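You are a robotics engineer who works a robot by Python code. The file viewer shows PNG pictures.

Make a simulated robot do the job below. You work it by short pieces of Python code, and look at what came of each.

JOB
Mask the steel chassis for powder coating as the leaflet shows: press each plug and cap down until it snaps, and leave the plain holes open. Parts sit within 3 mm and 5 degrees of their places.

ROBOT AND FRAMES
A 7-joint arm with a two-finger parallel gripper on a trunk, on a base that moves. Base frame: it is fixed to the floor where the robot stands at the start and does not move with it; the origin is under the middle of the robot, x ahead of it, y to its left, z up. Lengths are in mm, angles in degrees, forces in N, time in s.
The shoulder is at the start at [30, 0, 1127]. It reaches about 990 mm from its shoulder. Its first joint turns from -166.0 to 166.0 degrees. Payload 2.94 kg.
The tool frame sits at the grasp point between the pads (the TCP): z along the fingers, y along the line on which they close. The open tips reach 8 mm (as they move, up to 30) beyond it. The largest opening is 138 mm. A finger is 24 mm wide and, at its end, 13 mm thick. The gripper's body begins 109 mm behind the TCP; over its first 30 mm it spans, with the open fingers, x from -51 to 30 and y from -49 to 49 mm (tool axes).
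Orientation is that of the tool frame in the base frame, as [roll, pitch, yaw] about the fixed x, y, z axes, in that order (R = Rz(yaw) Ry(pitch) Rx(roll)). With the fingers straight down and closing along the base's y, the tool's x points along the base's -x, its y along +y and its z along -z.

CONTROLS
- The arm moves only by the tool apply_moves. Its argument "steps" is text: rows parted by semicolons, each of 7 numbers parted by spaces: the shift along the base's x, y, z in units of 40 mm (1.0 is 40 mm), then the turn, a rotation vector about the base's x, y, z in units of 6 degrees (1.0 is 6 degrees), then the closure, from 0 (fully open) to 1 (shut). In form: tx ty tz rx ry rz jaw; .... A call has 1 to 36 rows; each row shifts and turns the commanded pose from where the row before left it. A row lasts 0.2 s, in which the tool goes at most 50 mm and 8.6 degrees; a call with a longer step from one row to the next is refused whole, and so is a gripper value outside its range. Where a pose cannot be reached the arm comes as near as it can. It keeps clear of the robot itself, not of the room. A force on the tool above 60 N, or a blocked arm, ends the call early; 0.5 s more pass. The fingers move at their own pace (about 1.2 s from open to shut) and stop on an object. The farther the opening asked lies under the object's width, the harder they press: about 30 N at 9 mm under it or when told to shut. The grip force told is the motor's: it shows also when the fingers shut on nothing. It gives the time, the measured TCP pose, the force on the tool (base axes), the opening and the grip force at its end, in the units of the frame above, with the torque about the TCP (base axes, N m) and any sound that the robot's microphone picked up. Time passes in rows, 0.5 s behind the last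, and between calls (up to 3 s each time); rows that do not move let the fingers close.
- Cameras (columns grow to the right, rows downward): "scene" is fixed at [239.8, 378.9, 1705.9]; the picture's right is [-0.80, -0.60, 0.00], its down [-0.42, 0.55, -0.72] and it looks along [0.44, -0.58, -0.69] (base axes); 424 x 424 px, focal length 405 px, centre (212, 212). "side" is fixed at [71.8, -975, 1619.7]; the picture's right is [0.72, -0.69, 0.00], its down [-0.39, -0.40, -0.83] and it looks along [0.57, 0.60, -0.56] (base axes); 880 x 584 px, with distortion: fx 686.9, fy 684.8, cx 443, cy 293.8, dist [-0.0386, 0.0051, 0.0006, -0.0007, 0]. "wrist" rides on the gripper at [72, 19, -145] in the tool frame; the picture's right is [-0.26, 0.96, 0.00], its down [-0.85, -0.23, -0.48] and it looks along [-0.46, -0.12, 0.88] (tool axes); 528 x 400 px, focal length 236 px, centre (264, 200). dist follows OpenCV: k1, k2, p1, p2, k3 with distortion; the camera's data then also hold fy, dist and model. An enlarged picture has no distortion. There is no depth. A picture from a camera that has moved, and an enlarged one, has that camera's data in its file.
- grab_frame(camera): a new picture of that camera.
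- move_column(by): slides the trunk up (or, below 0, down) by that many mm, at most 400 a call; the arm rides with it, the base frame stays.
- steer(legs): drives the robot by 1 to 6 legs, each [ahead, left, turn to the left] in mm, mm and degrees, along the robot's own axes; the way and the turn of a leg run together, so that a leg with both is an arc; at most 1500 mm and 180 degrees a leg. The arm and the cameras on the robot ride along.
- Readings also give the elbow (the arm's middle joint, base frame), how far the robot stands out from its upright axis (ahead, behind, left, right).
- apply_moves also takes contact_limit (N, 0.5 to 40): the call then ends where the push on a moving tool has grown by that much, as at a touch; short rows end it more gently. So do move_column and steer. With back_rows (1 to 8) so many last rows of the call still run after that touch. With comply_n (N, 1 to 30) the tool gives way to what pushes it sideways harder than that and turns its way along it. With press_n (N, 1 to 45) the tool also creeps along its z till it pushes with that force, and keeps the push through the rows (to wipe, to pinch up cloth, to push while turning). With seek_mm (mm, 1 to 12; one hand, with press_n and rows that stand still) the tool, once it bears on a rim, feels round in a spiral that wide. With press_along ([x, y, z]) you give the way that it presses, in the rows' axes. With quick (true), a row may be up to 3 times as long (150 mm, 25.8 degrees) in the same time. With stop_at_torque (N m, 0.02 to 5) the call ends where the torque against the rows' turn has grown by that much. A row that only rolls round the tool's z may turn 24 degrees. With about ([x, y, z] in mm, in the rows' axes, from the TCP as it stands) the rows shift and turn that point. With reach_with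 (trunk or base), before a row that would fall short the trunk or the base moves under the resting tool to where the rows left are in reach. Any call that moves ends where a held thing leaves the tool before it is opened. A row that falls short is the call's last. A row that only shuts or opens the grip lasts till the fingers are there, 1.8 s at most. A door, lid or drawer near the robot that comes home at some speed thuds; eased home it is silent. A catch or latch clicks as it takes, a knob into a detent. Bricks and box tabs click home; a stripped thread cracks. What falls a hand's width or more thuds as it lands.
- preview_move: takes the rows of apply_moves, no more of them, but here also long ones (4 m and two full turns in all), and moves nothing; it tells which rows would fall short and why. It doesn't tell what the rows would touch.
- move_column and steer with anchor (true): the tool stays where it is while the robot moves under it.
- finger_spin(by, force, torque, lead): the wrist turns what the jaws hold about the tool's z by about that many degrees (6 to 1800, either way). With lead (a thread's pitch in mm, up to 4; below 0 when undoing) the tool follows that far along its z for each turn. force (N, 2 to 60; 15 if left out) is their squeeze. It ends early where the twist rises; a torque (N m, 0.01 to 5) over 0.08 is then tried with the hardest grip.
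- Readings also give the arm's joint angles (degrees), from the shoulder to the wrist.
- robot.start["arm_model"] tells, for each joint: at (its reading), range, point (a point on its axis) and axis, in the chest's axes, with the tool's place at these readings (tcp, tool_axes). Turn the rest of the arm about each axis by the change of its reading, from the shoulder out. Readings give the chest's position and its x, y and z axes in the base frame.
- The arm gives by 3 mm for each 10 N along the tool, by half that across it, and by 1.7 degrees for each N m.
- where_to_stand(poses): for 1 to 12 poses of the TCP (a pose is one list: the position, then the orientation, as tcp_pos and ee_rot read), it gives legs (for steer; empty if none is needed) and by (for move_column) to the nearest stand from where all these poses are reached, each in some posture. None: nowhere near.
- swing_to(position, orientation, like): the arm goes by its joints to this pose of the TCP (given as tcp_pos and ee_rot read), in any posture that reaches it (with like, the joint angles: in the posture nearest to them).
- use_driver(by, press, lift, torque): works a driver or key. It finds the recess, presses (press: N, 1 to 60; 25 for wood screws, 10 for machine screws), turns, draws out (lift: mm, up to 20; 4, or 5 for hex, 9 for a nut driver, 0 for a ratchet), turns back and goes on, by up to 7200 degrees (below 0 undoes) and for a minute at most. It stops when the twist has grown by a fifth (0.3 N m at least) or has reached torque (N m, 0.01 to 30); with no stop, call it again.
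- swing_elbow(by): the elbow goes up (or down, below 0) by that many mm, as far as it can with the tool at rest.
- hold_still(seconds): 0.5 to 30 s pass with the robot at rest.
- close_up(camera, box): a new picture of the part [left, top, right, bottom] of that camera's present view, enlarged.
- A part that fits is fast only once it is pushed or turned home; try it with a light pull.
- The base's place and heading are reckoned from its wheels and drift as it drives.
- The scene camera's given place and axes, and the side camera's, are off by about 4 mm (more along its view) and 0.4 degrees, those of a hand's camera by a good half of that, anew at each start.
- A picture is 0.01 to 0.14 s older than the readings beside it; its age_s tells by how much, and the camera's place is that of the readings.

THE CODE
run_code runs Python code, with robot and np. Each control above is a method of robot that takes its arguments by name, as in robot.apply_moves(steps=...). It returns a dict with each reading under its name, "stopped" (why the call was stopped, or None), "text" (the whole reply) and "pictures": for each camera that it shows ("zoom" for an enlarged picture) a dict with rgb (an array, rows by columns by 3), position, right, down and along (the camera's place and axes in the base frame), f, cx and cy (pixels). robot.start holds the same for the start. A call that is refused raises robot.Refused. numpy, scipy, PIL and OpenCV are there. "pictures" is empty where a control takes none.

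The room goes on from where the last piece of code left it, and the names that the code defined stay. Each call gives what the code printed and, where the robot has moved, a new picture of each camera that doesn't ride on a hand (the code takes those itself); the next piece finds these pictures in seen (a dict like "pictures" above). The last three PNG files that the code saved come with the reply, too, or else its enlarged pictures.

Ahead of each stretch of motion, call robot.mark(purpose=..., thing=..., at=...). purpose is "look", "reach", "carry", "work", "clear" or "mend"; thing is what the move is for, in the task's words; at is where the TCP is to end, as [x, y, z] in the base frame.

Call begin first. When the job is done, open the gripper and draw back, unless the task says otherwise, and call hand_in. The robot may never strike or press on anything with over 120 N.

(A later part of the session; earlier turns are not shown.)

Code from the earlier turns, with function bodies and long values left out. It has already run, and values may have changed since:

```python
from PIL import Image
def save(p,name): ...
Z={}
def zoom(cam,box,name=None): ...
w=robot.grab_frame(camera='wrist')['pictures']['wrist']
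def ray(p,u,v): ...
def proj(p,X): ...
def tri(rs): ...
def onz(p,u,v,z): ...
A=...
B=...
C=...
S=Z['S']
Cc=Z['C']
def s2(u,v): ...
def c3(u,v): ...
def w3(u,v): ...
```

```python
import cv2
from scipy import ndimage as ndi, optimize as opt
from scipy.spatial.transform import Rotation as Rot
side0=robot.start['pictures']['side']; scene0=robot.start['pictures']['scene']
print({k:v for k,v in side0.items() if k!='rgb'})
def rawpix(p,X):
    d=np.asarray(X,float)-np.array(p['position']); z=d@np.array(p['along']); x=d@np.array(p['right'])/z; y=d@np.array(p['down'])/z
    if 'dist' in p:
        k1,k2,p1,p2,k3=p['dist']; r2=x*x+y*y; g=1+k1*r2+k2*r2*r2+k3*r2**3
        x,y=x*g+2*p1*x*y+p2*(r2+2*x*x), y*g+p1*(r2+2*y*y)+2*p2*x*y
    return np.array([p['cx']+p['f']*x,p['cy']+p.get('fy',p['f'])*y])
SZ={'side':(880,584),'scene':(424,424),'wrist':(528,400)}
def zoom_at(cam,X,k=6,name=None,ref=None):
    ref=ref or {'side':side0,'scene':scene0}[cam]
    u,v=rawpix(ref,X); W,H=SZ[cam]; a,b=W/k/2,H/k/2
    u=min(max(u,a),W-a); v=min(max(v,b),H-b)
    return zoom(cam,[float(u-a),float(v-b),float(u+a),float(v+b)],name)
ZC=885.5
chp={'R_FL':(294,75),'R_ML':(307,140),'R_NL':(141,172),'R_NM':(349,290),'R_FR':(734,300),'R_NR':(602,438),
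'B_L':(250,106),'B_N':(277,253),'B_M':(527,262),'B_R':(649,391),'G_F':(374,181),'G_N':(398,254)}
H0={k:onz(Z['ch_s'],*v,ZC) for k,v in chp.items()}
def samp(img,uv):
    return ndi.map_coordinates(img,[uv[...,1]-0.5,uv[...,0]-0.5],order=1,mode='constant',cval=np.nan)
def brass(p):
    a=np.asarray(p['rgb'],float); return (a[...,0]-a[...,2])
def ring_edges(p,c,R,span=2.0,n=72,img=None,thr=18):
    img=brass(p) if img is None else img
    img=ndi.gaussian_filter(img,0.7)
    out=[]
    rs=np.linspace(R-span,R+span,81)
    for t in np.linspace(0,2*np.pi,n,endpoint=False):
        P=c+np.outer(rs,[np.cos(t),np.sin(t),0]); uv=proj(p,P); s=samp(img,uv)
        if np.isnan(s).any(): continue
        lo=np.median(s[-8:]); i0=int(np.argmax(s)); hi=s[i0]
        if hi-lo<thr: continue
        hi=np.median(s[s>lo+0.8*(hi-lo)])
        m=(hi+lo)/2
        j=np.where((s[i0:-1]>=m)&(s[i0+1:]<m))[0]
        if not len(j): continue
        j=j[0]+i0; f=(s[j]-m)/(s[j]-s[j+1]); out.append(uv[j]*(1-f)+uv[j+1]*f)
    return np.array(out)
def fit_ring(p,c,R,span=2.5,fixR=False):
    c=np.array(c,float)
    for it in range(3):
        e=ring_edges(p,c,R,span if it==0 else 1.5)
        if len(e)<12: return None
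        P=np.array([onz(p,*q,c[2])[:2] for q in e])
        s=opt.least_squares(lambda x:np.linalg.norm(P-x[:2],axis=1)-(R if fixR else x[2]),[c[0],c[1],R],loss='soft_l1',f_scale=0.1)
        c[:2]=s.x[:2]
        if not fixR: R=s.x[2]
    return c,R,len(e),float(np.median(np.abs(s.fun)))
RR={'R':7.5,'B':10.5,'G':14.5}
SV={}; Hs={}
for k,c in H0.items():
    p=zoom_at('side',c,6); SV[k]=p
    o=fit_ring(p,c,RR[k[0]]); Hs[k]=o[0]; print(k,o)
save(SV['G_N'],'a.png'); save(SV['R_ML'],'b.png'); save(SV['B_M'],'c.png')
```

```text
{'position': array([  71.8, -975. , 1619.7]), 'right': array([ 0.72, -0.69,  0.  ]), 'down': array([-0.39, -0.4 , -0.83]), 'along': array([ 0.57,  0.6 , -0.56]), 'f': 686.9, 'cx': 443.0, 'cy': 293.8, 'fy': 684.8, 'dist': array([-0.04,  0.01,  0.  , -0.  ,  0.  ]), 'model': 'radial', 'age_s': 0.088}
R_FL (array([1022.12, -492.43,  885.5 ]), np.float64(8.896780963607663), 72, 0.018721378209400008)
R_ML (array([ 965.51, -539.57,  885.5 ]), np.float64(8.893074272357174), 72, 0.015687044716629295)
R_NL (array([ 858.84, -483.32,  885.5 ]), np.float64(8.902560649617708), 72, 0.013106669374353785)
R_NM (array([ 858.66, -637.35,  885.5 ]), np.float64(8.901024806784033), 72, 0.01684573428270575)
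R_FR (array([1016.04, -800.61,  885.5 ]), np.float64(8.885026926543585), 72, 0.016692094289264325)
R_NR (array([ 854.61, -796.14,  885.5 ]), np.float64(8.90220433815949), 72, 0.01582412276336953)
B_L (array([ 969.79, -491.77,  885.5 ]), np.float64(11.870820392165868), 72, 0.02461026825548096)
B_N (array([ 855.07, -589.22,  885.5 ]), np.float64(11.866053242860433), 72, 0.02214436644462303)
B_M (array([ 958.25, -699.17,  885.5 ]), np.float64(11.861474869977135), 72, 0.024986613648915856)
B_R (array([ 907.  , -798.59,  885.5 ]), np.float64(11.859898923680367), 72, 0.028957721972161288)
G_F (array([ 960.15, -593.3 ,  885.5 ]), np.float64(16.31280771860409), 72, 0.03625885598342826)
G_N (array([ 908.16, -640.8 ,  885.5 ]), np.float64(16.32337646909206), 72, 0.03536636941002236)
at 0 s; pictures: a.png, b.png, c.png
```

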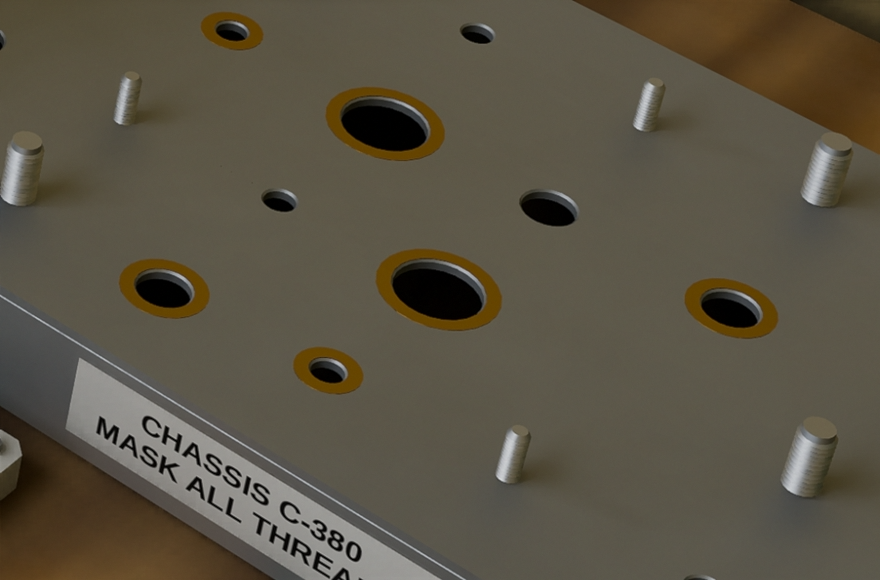

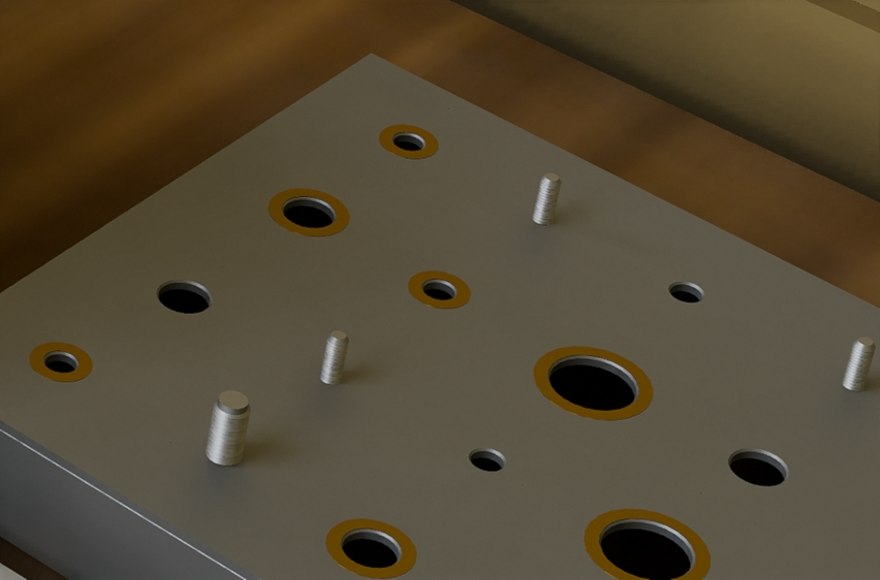

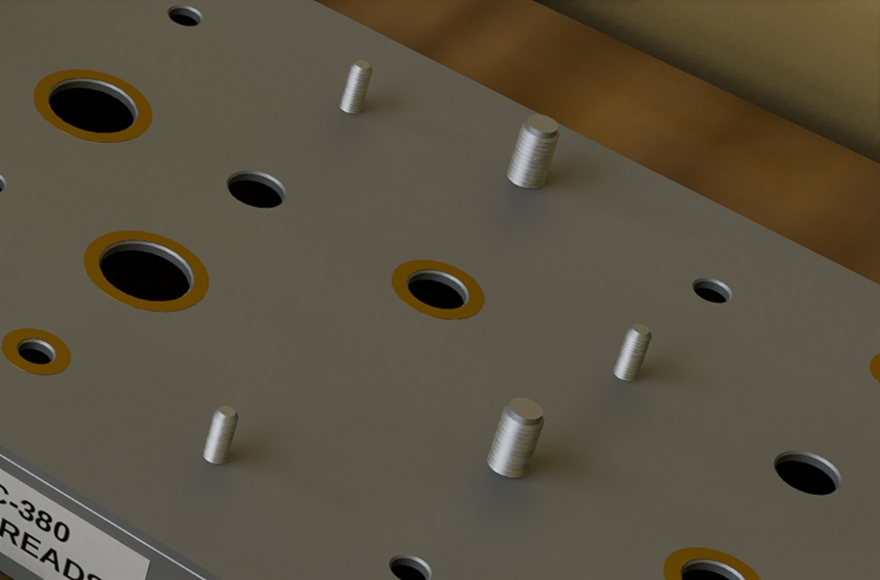

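```python
PA={k:tri([ray(Z['trayA_s'],*a),ray(Z['trayA_c'],*b)])[0] for k,(a,b) in A.items() if k[0]!='s'}
PB={k:tri([ray(Z['trayB_s'],*a),ray(Z['trayB_c'],b[0]/2,b[1]/2)])[0] for k,(a,b) in B.items() if k[0]!='s'}
P0={**PA,**PB}
CV={}
for k,c in P0.items():
    SV[k]=zoom_at('side',c-[0,0,10]); CV[k]=zoom_at('scene',c-[0,0,10])
for k in ['R_NM','R_FR','R_NR','B_N','B_M','B_R','G_N']:
    CV[k]=zoom_at('scene',H0[k])
def crop(p,X,h=60,k=4):
    u,v=np.round(proj(p,X)).astype(int); im=Image.fromarray(np.asarray(p['rgb']).astype(np.uint8)).crop((u-h,v-h,u+h,v+h)); return np.array(im.resize((int(2*h*k),int(2*h*k)),Image.BICUBIC))
Image.fromarray(np.vstack([np.hstack([crop(SV[k],P0[k]-[0,0,10]) for k in ['r3','b3','g1']]),np.hstack([crop(SV[k],P0[k]-[0,0,10],75,3.2) for k in ['y2','p2']]+[crop(SV['B_M'],[910,-743,895])])])).save('a.png')
Image.fromarray(np.hstack([np.array(Image.open('l1.png').crop(b).resize((500,600),Image.BICUBIC)) for b in [(470,195,553,295),(665,295,748,395)]])).save('b.png')
zoom('side',[470,215,570,290],'l4')
```

```text
at 0 s; pictures: a.png, b.png, l4.png
```

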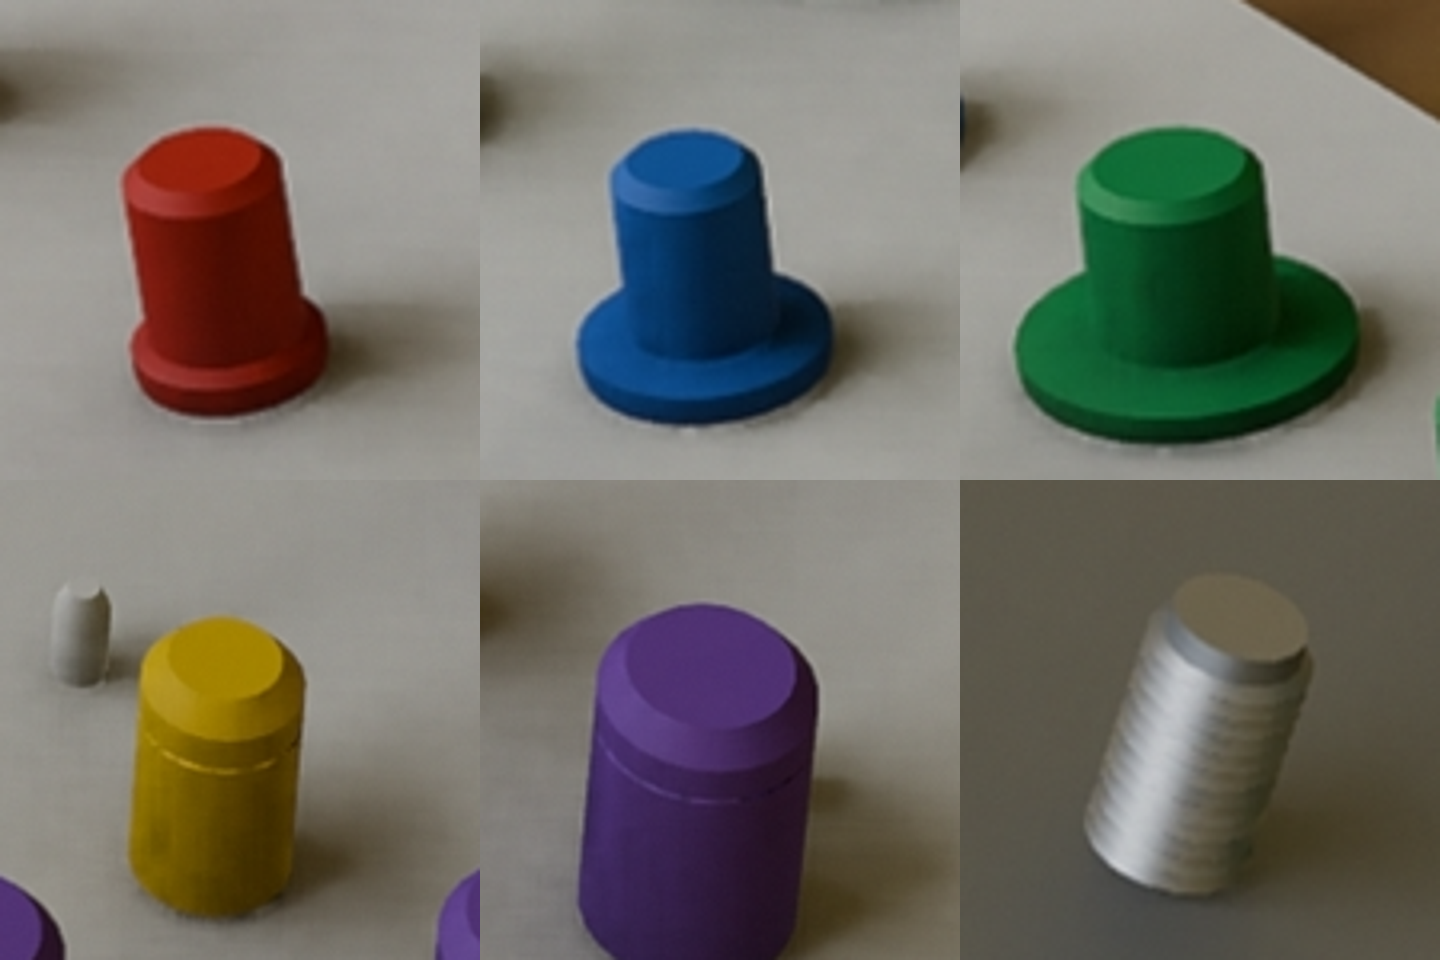

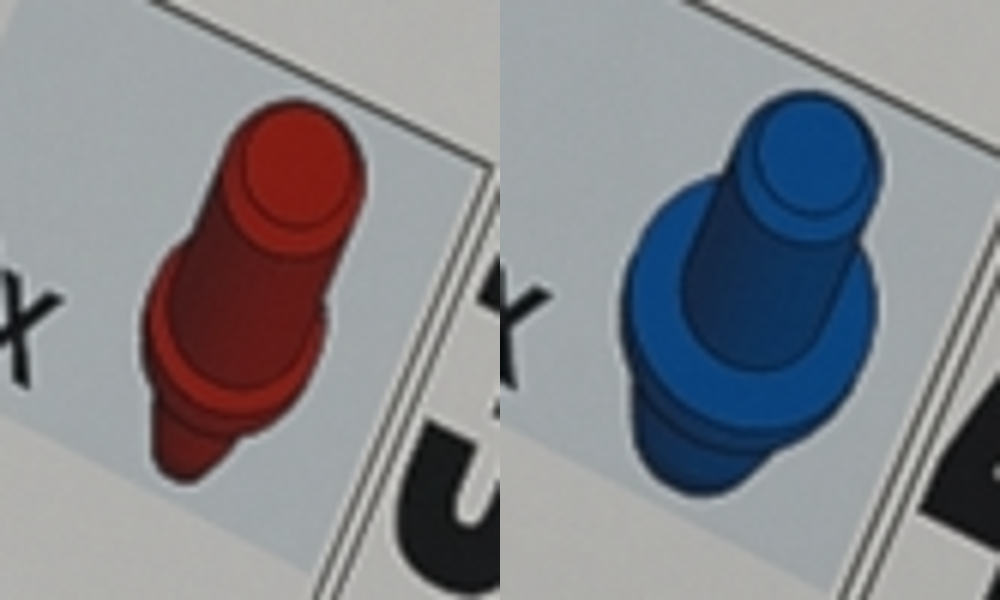

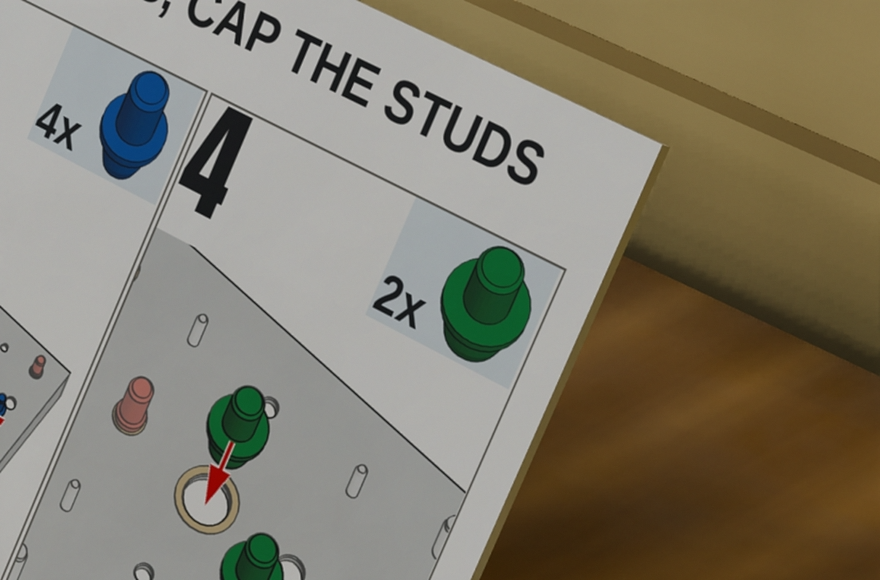

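```python
def score(p,col):
    a=np.asarray(p['rgb'],float); R,G,Bl=a[...,0],a[...,1],a[...,2]
    s={'r':R-1.35*G,'b':Bl-1.0*R,'g':G-1.0*R,'y':(R+G)/2-1.3*Bl,'p':Bl-1.0*G}[col]
    return ndi.gaussian_filter(s,0.6)
def prof(col,q=None):
    q=DIM[col] if q is None else q
    if col in 'rbg':
        rf,hf,rk,h=q[:4]; pts=[(rf,0),(rf,hf),(rk,hf+1e-3),(rk,h-1.5),(rk-1.5,h)]
    else:
        r,h=q[:2]; pts=[(r,0),(r,h-2.2),(r-2,h)]
    return pts
def dense(pts,step=0.5):
    out=[]
    for (r0,z0),(r1,z1) in zip(pts[:-1],pts[1:]):
        n=max(2,int(abs(z1-z0)/step)+1) if step else 2
        n={True:40,False:6}[abs(z1-z0)>4]
        out+=list(zip(np.linspace(r0,r1,n),np.linspace(z0,z1,n)))
    return np.array(out)
def rays(p,uv):
    uv=np.asarray(uv,float)
    d=np.array(p['along'])+np.outer((uv[:,0]-p['cx'])/p['f'],p['right'])+np.outer((uv[:,1]-p['cy'])/p['f'],p['down'])
    return np.array(p['position'],float),d/np.linalg.norm(d,axis=1)[:,None]
def sdist(o,d,c,Rm,pts):
    # signed distance of rays to a solid of revolution at c with axes Rm
    D=dense(pts); o=Rm.T@(o-c); d=d@Rm
    t=(D[None,:,1]-o[2])/d[:,2:3]
    qx=o[0]+t*d[:,0:1]; qy=o[1]+t*d[:,1:2]; rr=np.hypot(qx,qy)+1e-9
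    e=rr-D[None,:,0]; j=np.argmin(e,1); i=np.arange(len(d))
    n=np.stack([qx[i,j]/rr[i,j],qy[i,j]/rr[i,j],0*i],1); tt=np.stack([-n[:,1],n[:,0],0*i],1)
    m=np.cross(tt,d); m/=np.linalg.norm(m,axis=1)[:,None]
    return e[i,j]*np.abs((n*m).sum(1))
def silhouette(p,c,Rm,pts,ss=4):
    th=np.linspace(0,2*np.pi,48,endpoint=False)
    cs=[proj(p,c+(np.stack([r*np.cos(th),r*np.sin(th),z+0*th],1))@Rm.T) for r,z in pts]
    al=np.vstack(cs); o=np.floor(al.min(0))-3; sz=((al.max(0)-o+4)*ss).astype(int)
    m=np.zeros((sz[1],sz[0]),np.uint8)
    for a,b in zip(cs[:-1],cs[1:]):
        cv2.fillConvexPoly(m,cv2.convexHull(np.round(((np.vstack([a,b])-o)*ss-0.5)*16).astype(np.int32)),1,shift=4)
    ct=max(cv2.findContours(m,cv2.RETR_EXTERNAL,cv2.CHAIN_APPROX_NONE)[0],key=len)[:,0].astype(float)
    ct=ndi.gaussian_filter1d(ct,4,axis=0,mode='wrap'); tg=np.roll(ct,-3,0)-np.roll(ct,3,0); n=np.stack([-tg[:,1],tg[:,0]],1); n/=np.linalg.norm(n,axis=1)[:,None]
    if ((ct-ct.mean(0))*n).sum()<0: n=-n
    k=np.linspace(0,len(ct),160,endpoint=False).astype(int)
    return (ct[k]+0.5)/ss+o,n[k]
def edges(p,sc,c,Rm,pts,span,thr=20,ok=None):
    q,n=silhouette(p,c,Rm,pts); px=span*p['f']/((c-p['position'])@p['along']); px=max(px,3.5)
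    ts=np.linspace(-px,px,61); out=[]
    for a,b in zip(q,n):
        uv=a+np.outer(ts,b); s=samp(sc,uv)
        if np.isnan(s).any(): continue
        g=-np.gradient(ndi.gaussian_filter1d(s,max(0.6,0.7/(ts[1]-ts[0])),mode='nearest')); j=int(np.argmax(g))
        if j<2 or j>58: continue
        w_=max(2,int(2.5/(ts[1]-ts[0]))); hi=s[max(0,j-w_)]; lo=s[min(60,j+w_)]
        if hi-lo<thr or hi<thr*0.6: continue
        m=(hi+lo)/2; k=[i for i in range(max(0,j-w_),min(60,j+w_)) if s[i]>=m>s[i+1]]
        if not k: continue
        k=k[0]; f=(s[k]-m)/(s[k]-s[k+1]); e=uv[k]*(1-f)+uv[k+1]*f
        if ok is None or ok(e,b): out.append(e)
    return np.array(out)
I3=np.eye(3)
def fit_part(p,col,c,dims=False,spans=(4,2,1)):
    sc=score(p,col); c=np.array(c,float); q=np.array(DIM[col],float)
    for sp in spans:
        e=edges(p,sc,c,I3,prof(col,q),sp)
        if len(e)<20: return None
        o,d=rays(p,e)
        if dims and sp<3:
            s=opt.least_squares(lambda x:sdist(o,d,np.r_[x[:2],c[2]],I3,prof(col,x[2:])),np.r_[c[:2],q],loss='cauchy',f_scale=0.15*sp,diff_step=1e-5); q=s.x[2:]
        else:
            s=opt.least_squares(lambda x:sdist(o,d,c+np.r_[x,0],I3,prof(col,q)),[0,0],loss='cauchy',f_scale=0.15*sp); s.x=s.x+c[:2]
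        c[:2]=s.x[:2]
    return c,q,e,float(np.median(np.abs(s.fun)))
DIM={'r':[7.5,2.5,6,20.5],'b':[10.5,2.5,6,20.5],'g':[15,2.5,8,20.5],'y':[6,22],'p':[8,26]}
ZA,ZB=866.,859.
def centroid_init(p,col,c):
    sc=score(p,col); lab,n=ndi.label(sc>(45 if col=='y' else 20)); h=DIM[col][-1]
    u=proj(p,c+[0,0,h*0.45]); best=None
    for i,sl in enumerate(ndi.find_objects(lab)):
        m=lab[sl]==i+1
        if m.sum()<200: continue
        yy,xx=np.nonzero(m); cc=np.array([xx.mean()+sl[1].start+.5,yy.mean()+sl[0].start+.5]); dd=np.linalg.norm(cc-u)
        if best is None or dd<best[0]: best=(dd,cc)
    X=onz(p,*best[1],c[2]+h*0.45); X[2]=c[2]
    return X if np.linalg.norm(X-c)<12 else c
ES={};EC={};Ps={}
for k in P0:
    zz=ZA if k[0] in 'rbg' else ZB; h=DIM[k[0]][-1]
    src=(Z['trayA_s'],A[k][0],Z['trayA_c'],A[k][1]) if k in A else (Z['trayB_s'],B[k][0],Z['trayB_c'],np.array(B[k][1])/2)
    c=onz(src[0],*src[1],zz+h)-[0,0,h]; o=fit_part(SV[k],k[0],c,True,(2,1.5,1)); ES[k]=o[2]; Ps[k]=o[0]
    c=onz(src[2],*src[3],zz+h)-[0,0,h]; o2=fit_part(CV[k],k[0],c,True,(2,1.5,1)); EC[k]=o2[2]
    print(k,o[0],o[1],len(o[2]),round(o[3],3),'|',o2[0],o2[1],len(o2[2]),round(o2[3],3))
```

```text
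r1 [602.55 186.75 866.  ] [ 7.87  2.78  6.42 20.19] 160 0.026 | [608.35 187.09 866.  ] [ 7.91  2.64  6.45 19.7 ] 160 0.029
r2 [602.27 131.88 866.  ] [ 7.86  2.8   6.41 20.2 ] 160 0.019 | [608.   131.74 866.  ] [ 7.9   2.62  6.47 19.63] 160 0.03
r3 [601.95  76.79 866.  ] [ 7.85  2.84  6.41 20.24] 160 0.022 | [607.67  76.41 866.  ] [ 7.9   2.58  6.41 19.81] 160 0.028
r4 [657.39 186.22 866.  ] [ 7.86  2.69  6.39 20.15] 160 0.023 | [663.71 186.82 866.  ] [ 7.88  2.86  6.44 19.79] 160 0.033
r5 [656.95 130.93 866.  ] [ 7.81  2.87  6.41 20.25] 160 0.026 | [663.41 131.44 866.  ] [ 7.88  2.74  6.45 19.71] 160 0.03
r6 [656.65  75.86 866.  ] [ 7.84  2.85  6.42 20.22] 160 0.024 | [663.02  76.14 866.  ] [ 7.86  2.82  6.42 19.86] 160 0.033
b1 [712.18 185.59 866.  ] [10.79  2.57  6.34 20.03] 160 0.032 | [719.28 186.48 866.  ] [10.85  2.32  6.41 19.27] 160 0.053
b2 [711.77 130.38 866.  ] [10.79  2.56  6.34 20.03] 160 0.036 | [718.85 131.13 866.  ] [10.81  2.51  6.41 19.35] 160 0.057
b3 [711.45  75.36 866.  ] [10.8   2.55  6.35 20.04] 160 0.034 | [718.57  75.75 866.  ] [10.82  2.39  6.38 19.4 ] 160 0.073
b4 [766.91 184.6  866.  ] [10.77  2.57  6.33 20.  ] 160 0.034 | [774.58 186.22 866.  ] [10.83  2.5   6.41 19.48] 160 0.051
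g1 [766.59 129.72 866.  ] [15.22  2.43  8.21 19.89] 160 0.031 | [774.5  130.75 866.  ] [15.32  1.99  8.12 19.47] 160 0.063
g2 [766.24  74.72 866.  ] [15.16  2.58  8.19 20.  ] 119 0.029 | [774.06  75.43 866.  ] [15.29  2.17  8.03 19.68] 160 0.062
y1 [ 588.59 -559.67  859.  ] [ 6.45 21.63] 160 0.02 | [ 594.1  -560.62  859.  ] [ 6.29 22.12] 160 0.037
y2 [ 644.64 -514.06  859.  ] [ 6.4  21.86] 160 0.027 | [ 650.78 -514.64  859.  ] [ 6.29 21.78] 160 0.04
y3 [ 720.56 -546.81  859.  ] [ 6.42 21.93] 145 0.03 | [ 727.44 -547.45  859.  ] [ 6.24 21.77] 132 0.049
y4 [ 744.7  -529.22  859.  ] [ 6.43 21.76] 135 0.031 | [ 751.82 -529.67  859.  ] [ 6.28 21.92] 160 0.059
y5 [ 753.99 -564.01  859.  ] [ 6.42 21.72] 160 0.025 | [ 761.17 -564.68  859.  ] [ 6.27 22.13] 150 0.046
p1 [ 605.57 -521.24  859.  ] [ 8.4  25.88] 160 0.031 | [ 611.28 -522.02  859.  ] [ 8.3  26.03] 160 0.053
p2 [ 639.44 -551.68  859.  ] [ 8.43 25.8 ] 160 0.031 | [ 645.31 -552.45  859.  ] [ 8.26 26.36] 160 0.046
p3 [ 708.54 -511.39  859.  ] [ 8.38 25.89] 128 0.033 | [ 715.16 -511.85  859.  ] [ 8.29 26.34] 160 0.041
at 0 s; pictures: none, as the robot has not moved
```

```python
DIM={'r':[7.9,2.6,6.45,20.3],'b':[10.9,2.5,6.42,20.3],'g':[15.35,2.5,8.3,20.3],'y':[6.4,21.9],'p':[8.38,26]}
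STUD={'Y':[(3,0),(3,14.5),(2,16)],'P':[(5,0),(5,18.5),(4,20)]}
stp={'Y_FL':(355,92),'Y_NL':(263,160),'Y_FM':(493,164),'Y_NM':(432,316),'Y_R':(615,281),'P_NL':(216,189),'P_F':(572,189),'P_R':(564,315)}
def lum(p): return np.asarray(p['rgb'],float)
def stud_pts(p,c,pts):
    q,n=silhouette(p,c,I3,pts)
    th=np.linspace(0,2*np.pi,40,endpoint=False); r,z=pts[-1]
    a=proj(p,c+np.stack([r*np.cos(th),r*np.sin(th),z+0*th],1)); tg=np.roll(a,-1,0)-np.roll(a,1,0); m=np.stack([-tg[:,1],tg[:,0]],1); m/=np.linalg.norm(m,axis=1)[:,None]
    return np.vstack([q,a]),np.vstack([n,m])
def fit_stud(p,c,pts,rng=2.0):
    im=lum(p); c=np.array(c,float)
    gx=[ndi.gaussian_filter(im[...,i],0.9,order=(0,1)) for i in range(3)]; gy=[ndi.gaussian_filter(im[...,i],0.9,order=(1,0)) for i in range(3)]
    mid=np.array([0,0,pts[-1][1]/2])
    for it,(rg,st) in enumerate([(rng*p['f']/((c-p['position'])@p['along']),0.7),(1.5,0.15)]):
        q,n=stud_pts(p,c,pts); g=np.arange(-rg,rg+1e-6,st); D=np.stack(np.meshgrid(g,g),-1).reshape(-1,2)
        uv=q[None]+D[:,None]; v=np.sqrt(sum((samp(gx[i],uv)*n[:,0]+samp(gy[i],uv)*n[:,1])**2 for i in range(3)))
        s=np.nansum(np.sqrt(v),1); j=np.argmax(s); c=onz(p,*(proj(p,c+mid)+D[j]),c[2]+mid[2])-mid
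    return c,s[j]/len(q)
def overlay(p,X,ptsl,h=60,k=4):
    im=np.ascontiguousarray(crop(p,X,h,k)); o=np.round(proj(p,X))-h
    for pts,colr in ptsl:
        for q in pts: cv2.circle(im,tuple(int(x) for x in np.round((q-o)*k-.5)),1,colr,-1)
    return im
Ss={};ims=[]
for k,v in stp.items():
    pts=STUD[k[0]]; h=pts[-1][1]; c=onz(Z['ch_s'],*v,ZC+h)-[0,0,h]; SV[k]=zoom_at('side',c)
    c,s=fit_stud(SV[k],c,pts); Ss[k]=c; print(k,c,round(s,2)); ims.append(overlay(SV[k],c+[0,0,h/2],[(stud_pts(SV[k],c,pts)[0][::3],(255,0,0))],50,4))
Image.fromarray(np.vstack([np.hstack(ims[:4]),np.hstack(ims[4:])])).save('a.png')
RR={'R':8.95,'B':11.93,'G':16.41}
Hc={}
for k in CV:
    if '_' in k:
        c=tri([ray(Z['ch_s'],*chp[k])]*1+[ray(Z['ch_c'],*(np.array({'R_FR':(214,151),'R_NR':(613,311),'B_R':(481,256),'B_M':(184,333),'G_N':(208,466),'R_NM':(334,526),'B_N':(256,603)}[k])/2))])[0]+[4,-1,0]; c[2]=ZC
        o=fit_ring(CV[k],c,RR[k[0]],3.5); print(k,o); Hc[k]=o[0]
Pc={}
for k in P0:
    Ps[k]=fit_part(SV[k],k[0],Ps[k],False,(1.5,1))[0]
    o,d=rays(CV[k],EC[k]); s=opt.least_squares(lambda x:sdist(o,d,Ps[k]+np.r_[x,0],I3,prof(k[0])),[6,0]); Pc[k]=Ps[k]+np.r_[s.x,0]
```

```text
Y_FL [1016.88 -542.43  885.5 ] 4.04
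Y_NL [ 908.11 -540.93  885.5 ] 3.85
Y_FM [1012.22 -644.99  885.5 ] 4.03
Y_NM [ 857.38 -690.41  885.5 ] 4.33
Y_R [ 963.01 -749.31  885.5 ] 3.85
P_NL [ 858.61 -539.34  885.5 ] 3.4
P_F [1018.99 -693.96  885.5 ] 3.59
P_R [ 908.79 -743.68  885.5 ] 3.29
R_NM (array([ 866.93, -639.73,  885.5 ]), np.float64(8.979470772167957), 72, 0.05559983931555035)
R_FR (array([1026.48, -803.42,  885.5 ]), np.float64(9.00653861335421), 68, 0.0841246682104444)
R_NR (array([ 862.64, -799.13,  885.5 ]), np.float64(8.98568699486088), 72, 0.0908322436026765)
B_N (array([ 863.23, -591.47,  885.5 ]), np.float64(11.979441921246018), 72, 0.056030765527122384)
B_M (array([ 968.  , -701.71,  885.5 ]), np.float64(12.021076249714472), 72, 0.07021293106537918)
B_R (array([ 915.87, -801.57,  885.5 ]), np.float64(12.018249600222049), 72, 0.09046932746525727)
G_N (array([ 917.24, -643.14,  885.5 ]), np.float64(16.49915086060936), 72, 0.05561741661118269)
at 0 s; pictures: a.png
```

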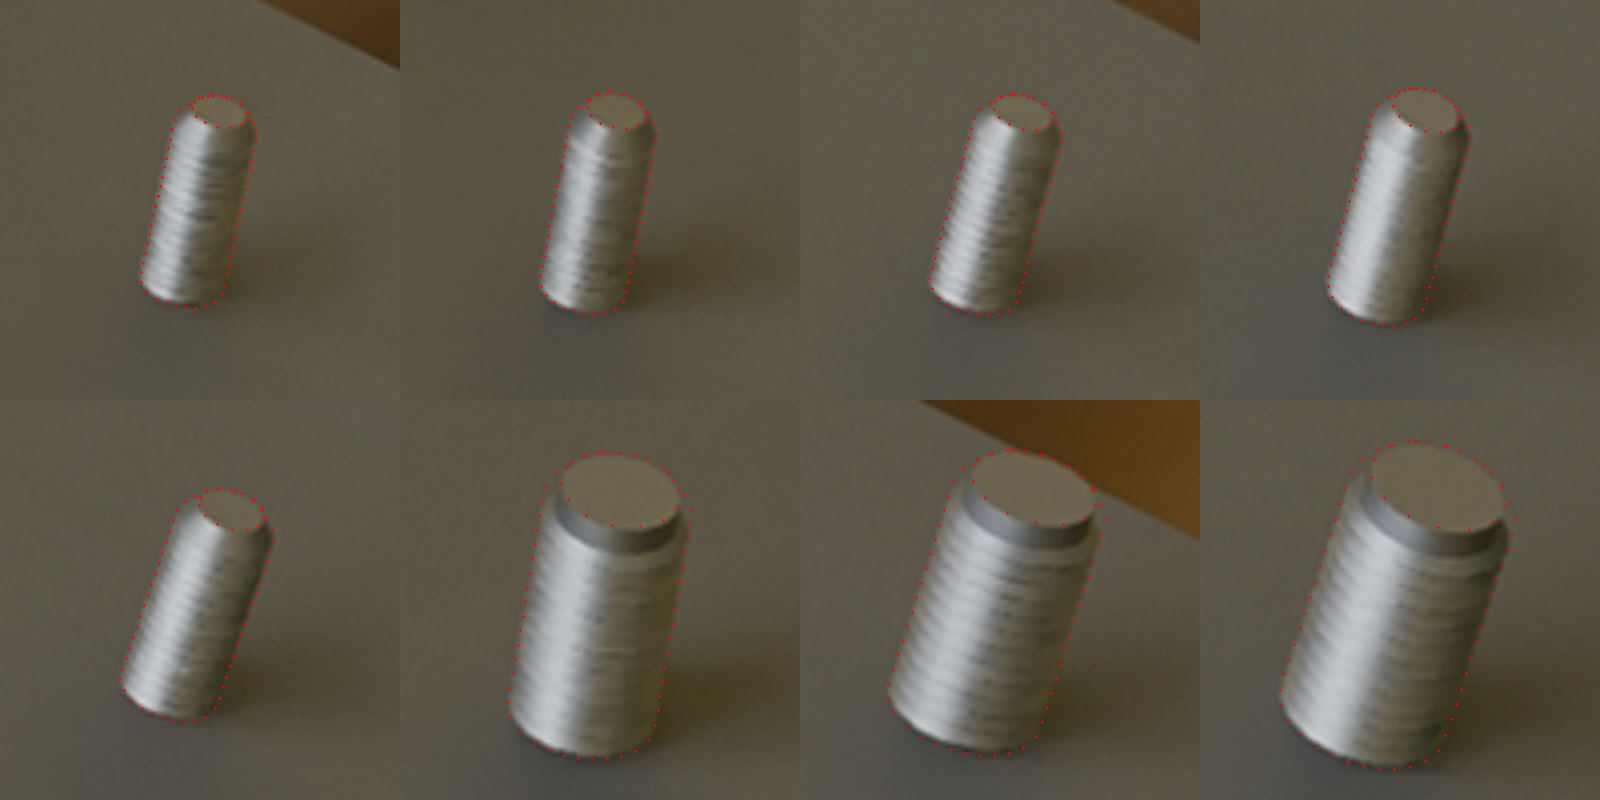

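```python
os_=np.array(S['position']); oc_=np.array(Cc['position'])
ALLs={**Ps,**Hs,**Ss}; ALLc={**Pc,**Hc}
def grp(k): return 2 if '_' in k else (0 if k[0] in 'rbg' else 1)
def corr(X,o,x6,z):
    d=Rot.from_rotvec(np.radians(x6[3:])).apply(X-o); o=o+x6[:3]; return o+d*(z-o[2])/d[2]
grid={'r1':(0,2),'r2':(0,1),'r3':(0,0),'r4':(1,2),'r5':(1,1),'r6':(1,0),'b1':(2,2),'b2':(2,1),'b3':(2,0),'b4':(3,2),'g1':(3,1),'g2':(3,0)}
def res(x):
    r=[]
    for k in ALLc: r+=list((corr(ALLs[k],os_,x[:6],x[12+grp(k)])-corr(ALLc[k],oc_,x[6:12],x[12+grp(k)]))[:2]/0.15)
    a=x[17]; Rm=np.array([[np.cos(a),-np.sin(a)],[np.sin(a),np.cos(a)]])
    for k,g in grid.items(): r+=list((corr(ALLc[k],oc_,x[6:12],x[12])[:2]-x[15:17]-Rm@(55.*np.array(g)))/0.15)
    for o in (0,6): r+=list(x[o:o+3]/3.5)+list(x[o+3:o+6]/0.3)
    return np.array(r)
s=opt.least_squares(res,np.r_[np.zeros(12),866,859,885.5,604,76,0]); BA=s.x; print(BA,np.sqrt(np.mean(s.fun**2)))
M={k:corr(v,os_,BA[:6],BA[12+grp(k)]) for k,v in ALLs.items()}
for k in Pc: M[k]=(M[k]+corr(Pc[k],oc_,BA[6:12],BA[12+grp(k)]))/2
for k,v in M.items(): print(k,v)
am=robot.start['arm_model']; q0=np.array(am['at']); AP=np.array(am['point']); AX=np.array(am['axis']); RNG=np.array(am['range'])
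def fk(q):
    Rm=np.eye(3); t=np.zeros(3); pts=[]
    for i in range(7):
        pts.append(Rm@AP[i]+t)
        Ri=Rot.from_rotvec(AX[i]*np.radians(q[i]-q0[i])).as_matrix(); t=t+Rm@(AP[i]-Ri@AP[i]); Rm=Rm@Ri
    return Rm@np.array(am['tcp'])+t,Rm@np.array(am['tool_axes']).T,np.array(pts)
print(fk(np.zeros(7)))
for j4 in (2,10,20,30,40,50):
    p=fk([0,0,0,j4,0,0,0])[2]; print(j4,np.linalg.norm(p[5]-p[1]))
```

```text
[ -0.22   0.55   2.22  -0.06  -0.29   0.03   0.22  -0.55  -2.22  -0.14   0.04   0.02 870.23 862.41 889.82 604.75  76.15  -0.  ] 0.4711601614370624
r1 [605.25 186.07 870.23]
r2 [605.01 131.21 870.23]
r3 [604.78  76.25 870.23]
r4 [660.22 185.89 870.23]
r5 [659.95 130.85 870.23]
r6 [659.7   75.86 870.23]
b1 [715.28 185.7  870.23]
b2 [714.98 130.64 870.23]
b3 [714.75  75.65 870.23]
b4 [770.25 185.3  870.23]
g1 [770.05 130.35 870.23]
g2 [769.84  75.37 870.23]
y1 [ 592.66 -559.18  862.41]
y2 [ 648.99 -513.17  862.41]
y3 [ 725.37 -545.73  862.41]
y4 [ 749.6  -528.07  862.41]
y5 [ 759.03 -563.04  862.41]
p1 [ 609.69 -520.57  862.41]
p2 [ 643.71 -551.02  862.41]
p3 [ 713.19 -510.41  862.41]
R_FL [1028.27 -490.7   889.82]
R_ML [ 971.22 -538.16  889.82]
R_NL [ 863.59 -482.2   889.82]
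R_NM [ 863.65 -636.45  889.82]
R_FR [1022.67 -799.77  889.82]
R_NR [ 859.81 -795.55  889.82]
B_L [ 975.46 -490.24  889.82]
B_N [ 859.96 -588.26  889.82]
B_M [ 964.17 -698.14  889.82]
B_R [ 912.63 -797.91  889.82]
G_F [ 965.9  -592.02  889.82]
G_N [ 913.54 -639.78  889.82]
Y_FL [1023.08 -540.85  889.82]
Y_NL [ 913.33 -539.72  889.82]
Y_FM [1018.55 -643.69  889.82]
Y_NM [ 862.44 -689.62  889.82]
Y_R [ 969.05 -748.4   889.82]
P_NL [ 863.45 -538.3   889.82]
P_F [1025.47 -692.78  889.82]
P_R [ 914.35 -742.87  889.82]
(array([ 30.04,  -0.04, 981.98]), array([[ 1.,  0.,  0.],
       [-0.,  1., -0.],
       [-0.,  0.,  1.]]), array([[  30.  ,    0.  , -140.  ],
       [  30.  ,    0.  ,    0.  ],
       [  30.01,   -0.04,  107.99],
       [  64.19,   -0.08,  359.98],
       [  29.99,   -0.08,  471.97],
       [  29.97,   -0.02,  709.98],
       [  29.99,   -0.03,  779.98]]))
2 711.0615521711733
10 713.2372020332504
20 711.0718033465606
30 703.4959893250619
40 690.5674492529411
50 672.3846366664552
at 0 s; pictures: none, as the robot has not moved
```

```python
robot.mark(purpose='reach',thing='red plug (stand at the bench)',at=[367,-765,1136])
r=robot.steer(legs=[[205,-470,0]]); print(r['text'])
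```

```text
clock: 5.5
tcp_pos: [371.6, -752.4, 1136.2]
ee_rot: [180.0, 0.0, -179.4]
ft_force: [0.5, 0.1, -0.5]
ft_torque: [-0.02, 0.02, 0.02]
opening: 138.0
gripper_force: 0.1
joint angles: [-1.4, -17.2, -56.0, 117.1, -14.8, 73.3, -48.9]
elbow: [152.3, -489.1, 1476.7]
trunk travel left (down, up): [-347.0, 106.0]
robot x, y, heading: [209.6, -457.5, 0.6]
stands out: [283.0, 283.0, 283.0, 389.0]
chest position: [206.8, -459.1, 1126.5]
chest axes: [[0.9999, 0.0103, 0.0001], [-0.0103, 0.9999, -0.0002], [-0.0001, 0.0002, 1.0]]
at 5 s; pictures: scene, side
```

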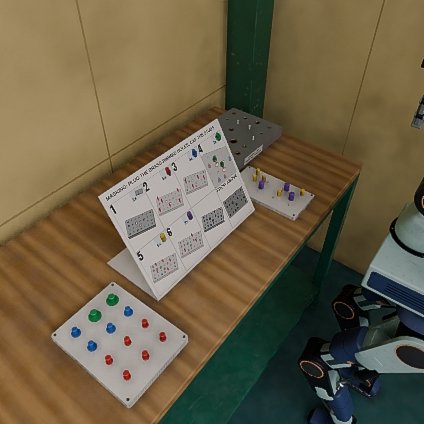

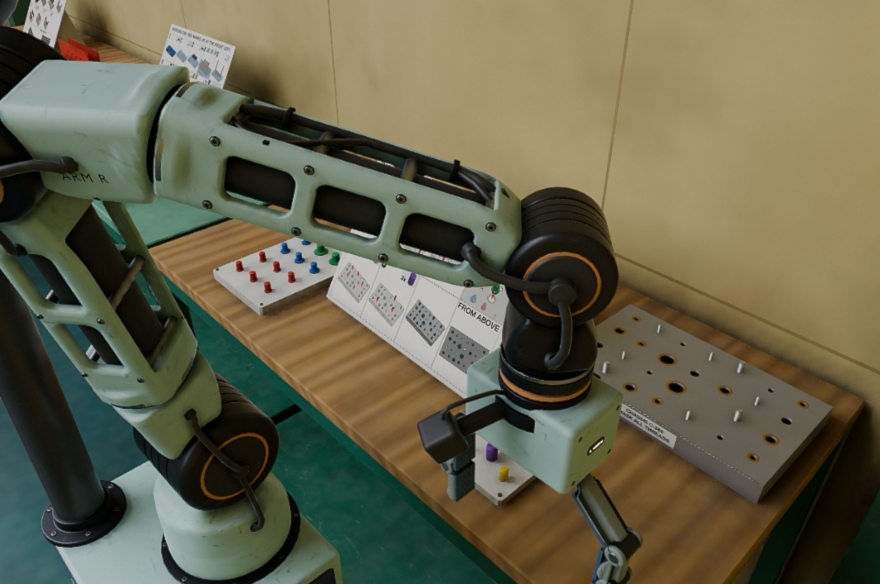

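```python
last=r
w=robot.grab_frame(camera='wrist'); print({k:v for k,v in w.items() if k not in('pictures',)}); w=w['pictures']['wrist']; print({k:v for k,v in w.items() if k!='rgb'})
im=np.ascontiguousarray(np.array(Image.fromarray(w['rgb']).resize((1584,1200),Image.LANCZOS)))
for k,v in M.items():
    u=proj(w,v+[0,0,10])*3
    if 0<u[0]<1584 and 0<u[1]<1200: cv2.circle(im,(int(u[0]),int(u[1])),3,(255,0,0),-1)
Image.fromarray(im).save('a.png')
def Rtool(psi,th=35):
    return (Rot.from_euler('z',psi,degrees=True)*Rot.from_euler('y',-th,degrees=True)).as_matrix()@np.diag([-1.,1,-1])
def Reul(e): return Rot.from_euler('xyz',e,degrees=True).as_matrix()
def rowtxt(p0,R0,poses):
    out=[]
    for p,Rm,j in poses:
        dv=np.degrees(Rot.from_matrix(Rm@R0.T).as_rotvec())/6; dp=(p-p0)/40
        out.append(' '.join('%.5f'%x for x in np.r_[dp,dv,j])); p0,R0=p,Rm
    return '; '.join(out)
print(Rtool(0))
p0=np.array(last['tcp_pos']);R0=Reul(last['ee_rot'])
GO=np.array([5,0,22.])
for k,psi in [('R_FR',-23),('R_FL',20),('b4',50),('g2',25),('r1',60),('R_NL',25)]:
    Rm=Rtool(psi); p=M[k]+[0,0,12]-Rm@GO
    print(k,robot.preview_move(steps=rowtxt(p0,R0,[(np.array([600,-500,1050.]),Rtool(0),.8),(p+[0,0,60],Rm,.8),(p-[0,0,8],Rm,.8)]))['text'])
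```

```text
{'stopped': None, 'text': 'taken', 'taken': ''}
{'position': array([ 300.4, -733.3, 1282. ]), 'right': array([0.25, 0.97, 0.  ]), 'down': array([ 0.85, -0.22,  0.48]), 'along': array([ 0.46, -0.12, -0.88]), 'f': 236.4, 'cx': 264.0, 'cy': 200.0, 'age_s': 0.053}
[[-0.82  0.    0.57]
 [ 0.    1.    0.  ]
 [-0.57  0.   -0.82]]
R_FR would fall short: row 1 (row 1: joint 4 at its end (1 is at the shoulder); short by 32.0 mm and 4.0 degrees; another posture of the arm reaches the last pose; with reach_with the robot looks for a place from which the rows are in reach)
R_FL would fall short: row 1 (row 1: joint 4 at its end (1 is at the shoulder); short by 32.0 mm and 4.0 degrees; another posture of the arm reaches the last pose; with reach_with the robot looks for a place from which the rows are in reach)
b4 would fall short: row 1, 2 (row 1: joint 4 at its end (1 is at the shoulder); short by 32.0 mm and 4.0 degrees; another posture of the arm reaches the last pose; with reach_with the robot looks for a place from which the rows are in reach)
g2 would fall short: row 1, 2 (row 1: joint 4 at its end (1 is at the shoulder); short by 32.0 mm and 4.0 degrees; another posture of the arm reaches the last pose; with reach_with the robot looks for a place from which the rows are in reach)
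r1 would fall short: row 1, 2 (row 1: joint 4 at its end (1 is at the shoulder); short by 32.0 mm and 4.0 degrees; another posture of the arm reaches the last pose; with reach_with the robot looks for a place from which the rows are in reach)
R_NL would fall short: row 1 (row 1: joint 4 at its end (1 is at the shoulder); short by 32.0 mm and 4.0 degrees; another posture of the arm reaches the last pose; with reach_with the robot looks for a place from which the rows are in reach)
at 5 s; pictures: scene, side, a.png
```

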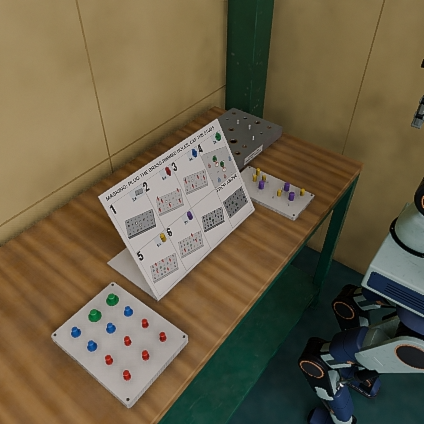

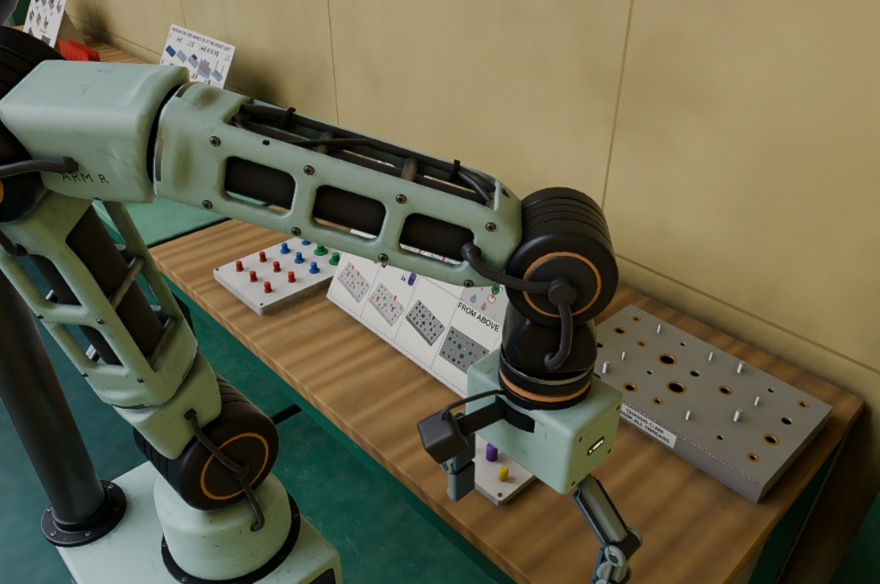

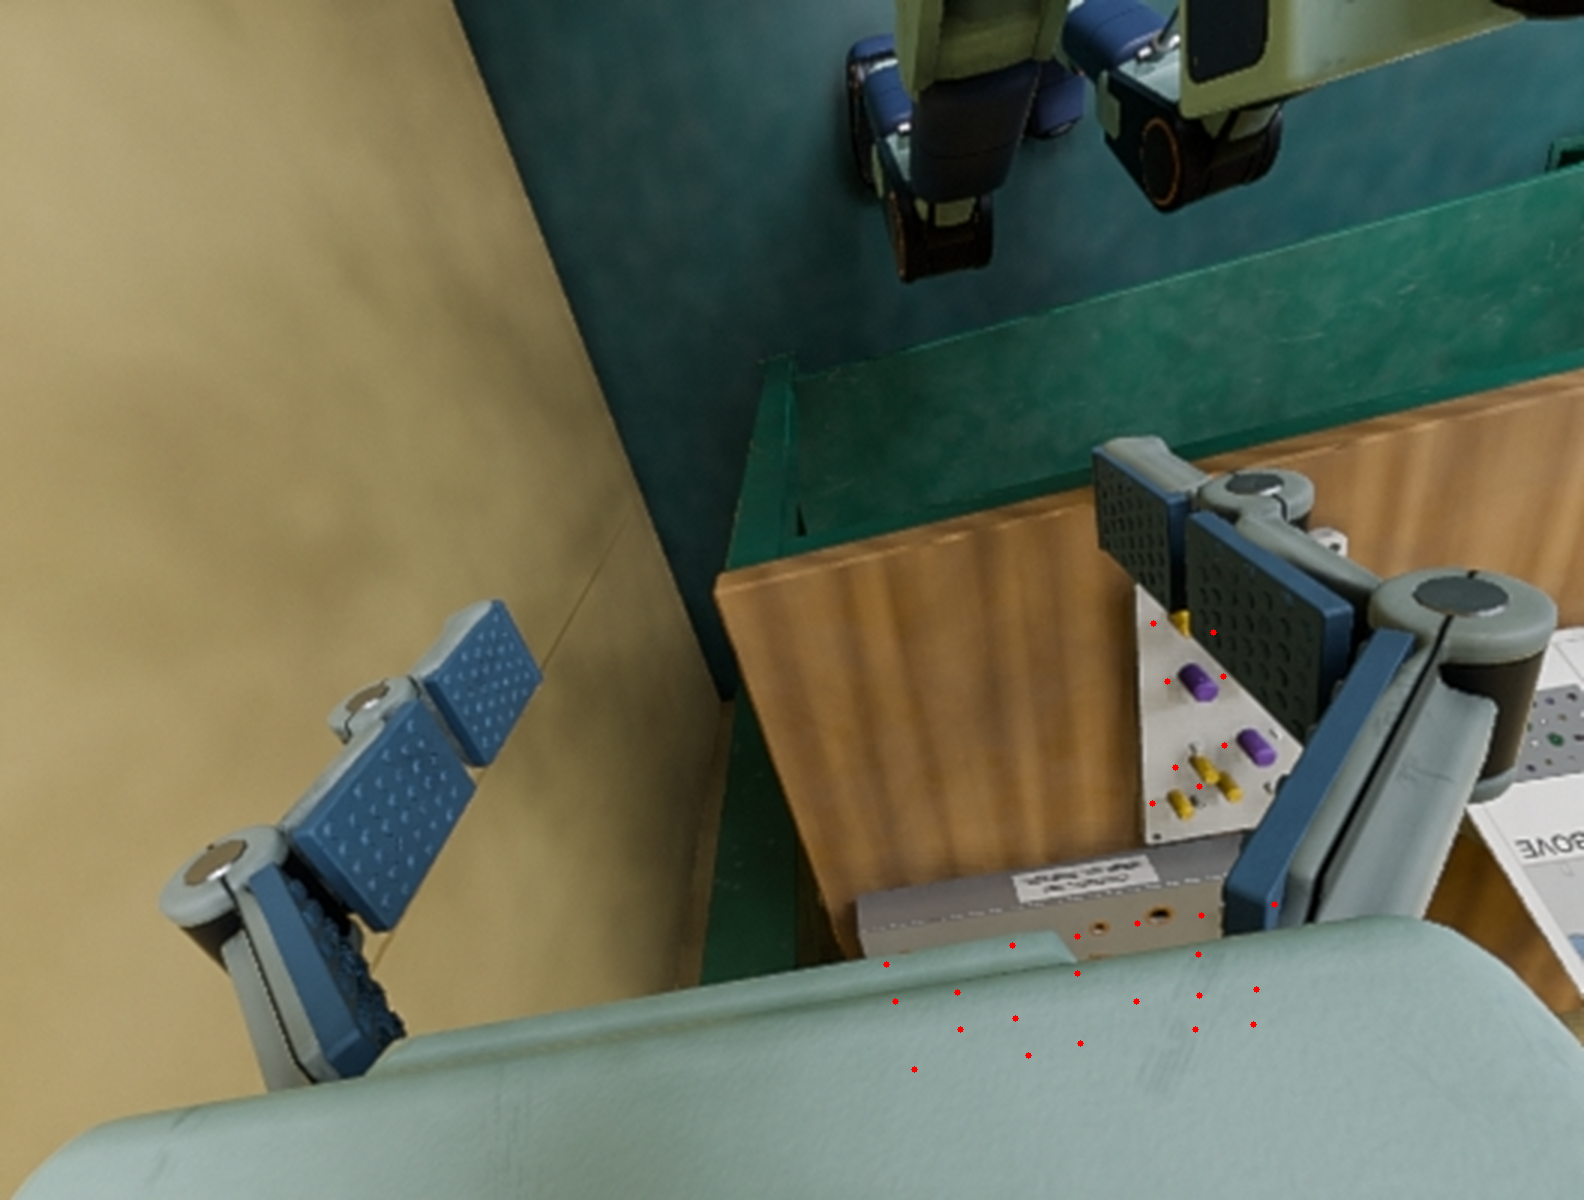

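```python
def wz(X,k,ref,name=None): return zoom_at('wrist',np.asarray(X,float),k,name,ref)
obs={}
for k,px in {'p2':(1198,682),'p3':(1256,747),'y5':(1182,804)}.items():
    h=DIM[k[0]][-1]; c=onz(w,px[0]/3,px[1]/3,M[k][2]+h/2)-[0,0,h/2]; p=wz(c,6,w); o=fit_part(p,k[0],c,False,(3,2,1.5)); obs[k]=o[0]; print(k,o[0],o[0]-M[k],len(o[2]),o[3])
for k,px in {'R_NM':(1100,927),'B_N':(1160,914)}.items():
    c=onz(w,px[0]/3,px[1]/3,M[k][2]); p=wz(c,6,w); o=fit_ring(p,c,RR[k[0]],4); obs[k]=o[0]; print(k,o,o[0]-M[k])
print('edge now',onz(w,722/3,592/3,850),onz(w,1583/3,382/3,850),onz(w,1090/3,502/3,850))
print('edge map',corr(np.array([509.67,439.98,846]),os_,BA[:6],850),corr(np.array([506.24,-856.23,846]),oc_,BA[6:12],850),corr(np.array([508.28,217.48,846]),oc_,BA[6:12],850))
print('chassis NR',onz(w,858/3,929/3,889.8), corr(onz(Z['ch_s'],630,514,ZC),os_,BA[:6],889.8))
Rt=Reul(last['ee_rot']); print('cam in tool',Rt.T@(w['position']-np.array(last['tcp_pos'])),Rt.T@w['right'],Rt.T@w['down'],Rt.T@w['along'])
zoom('wrist',[230,100,528,325],'a')
```

```text
p2 [ 648.15 -531.4   862.41] [ 4.44 19.61  0.  ] 154 0.09984051817644571
p3 [ 718.79 -489.18  862.41] [ 5.6  21.22  0.  ] 142 0.08837047326548364
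y5 [ 765.69 -542.25  862.41] [ 6.65 20.79  0.  ] 160 0.07172900866086096
R_NM (array([ 873.25, -615.87,  889.82]), np.float64(9.032977521397546), 72, 0.04352518351375956) [ 9.6  20.59  0.  ]
B_N (array([ 869.3 , -566.85,  889.82]), np.float64(12.107683691698151), 72, 0.046337711113231705) [ 9.34 21.41  0.  ]
edge now [ 508.15 -837.03  850.  ] [ 501.96 -300.37  850.  ] [ 505.11 -588.11  850.  ]
edge map [512.16 438.19 850.  ] [ 505.38 -853.91  850.  ] [506.14 216.08 850.  ]
chassis NR [ 823.03 -811.82  889.8 ] [ 820.11 -829.29  889.8 ]
cam in tool [  71.     19.84 -145.8 ] [-0.26  0.97 -0.  ] [-0.85 -0.23 -0.48] [-0.46 -0.12  0.88]
at 5 s; pictures: a.png
```

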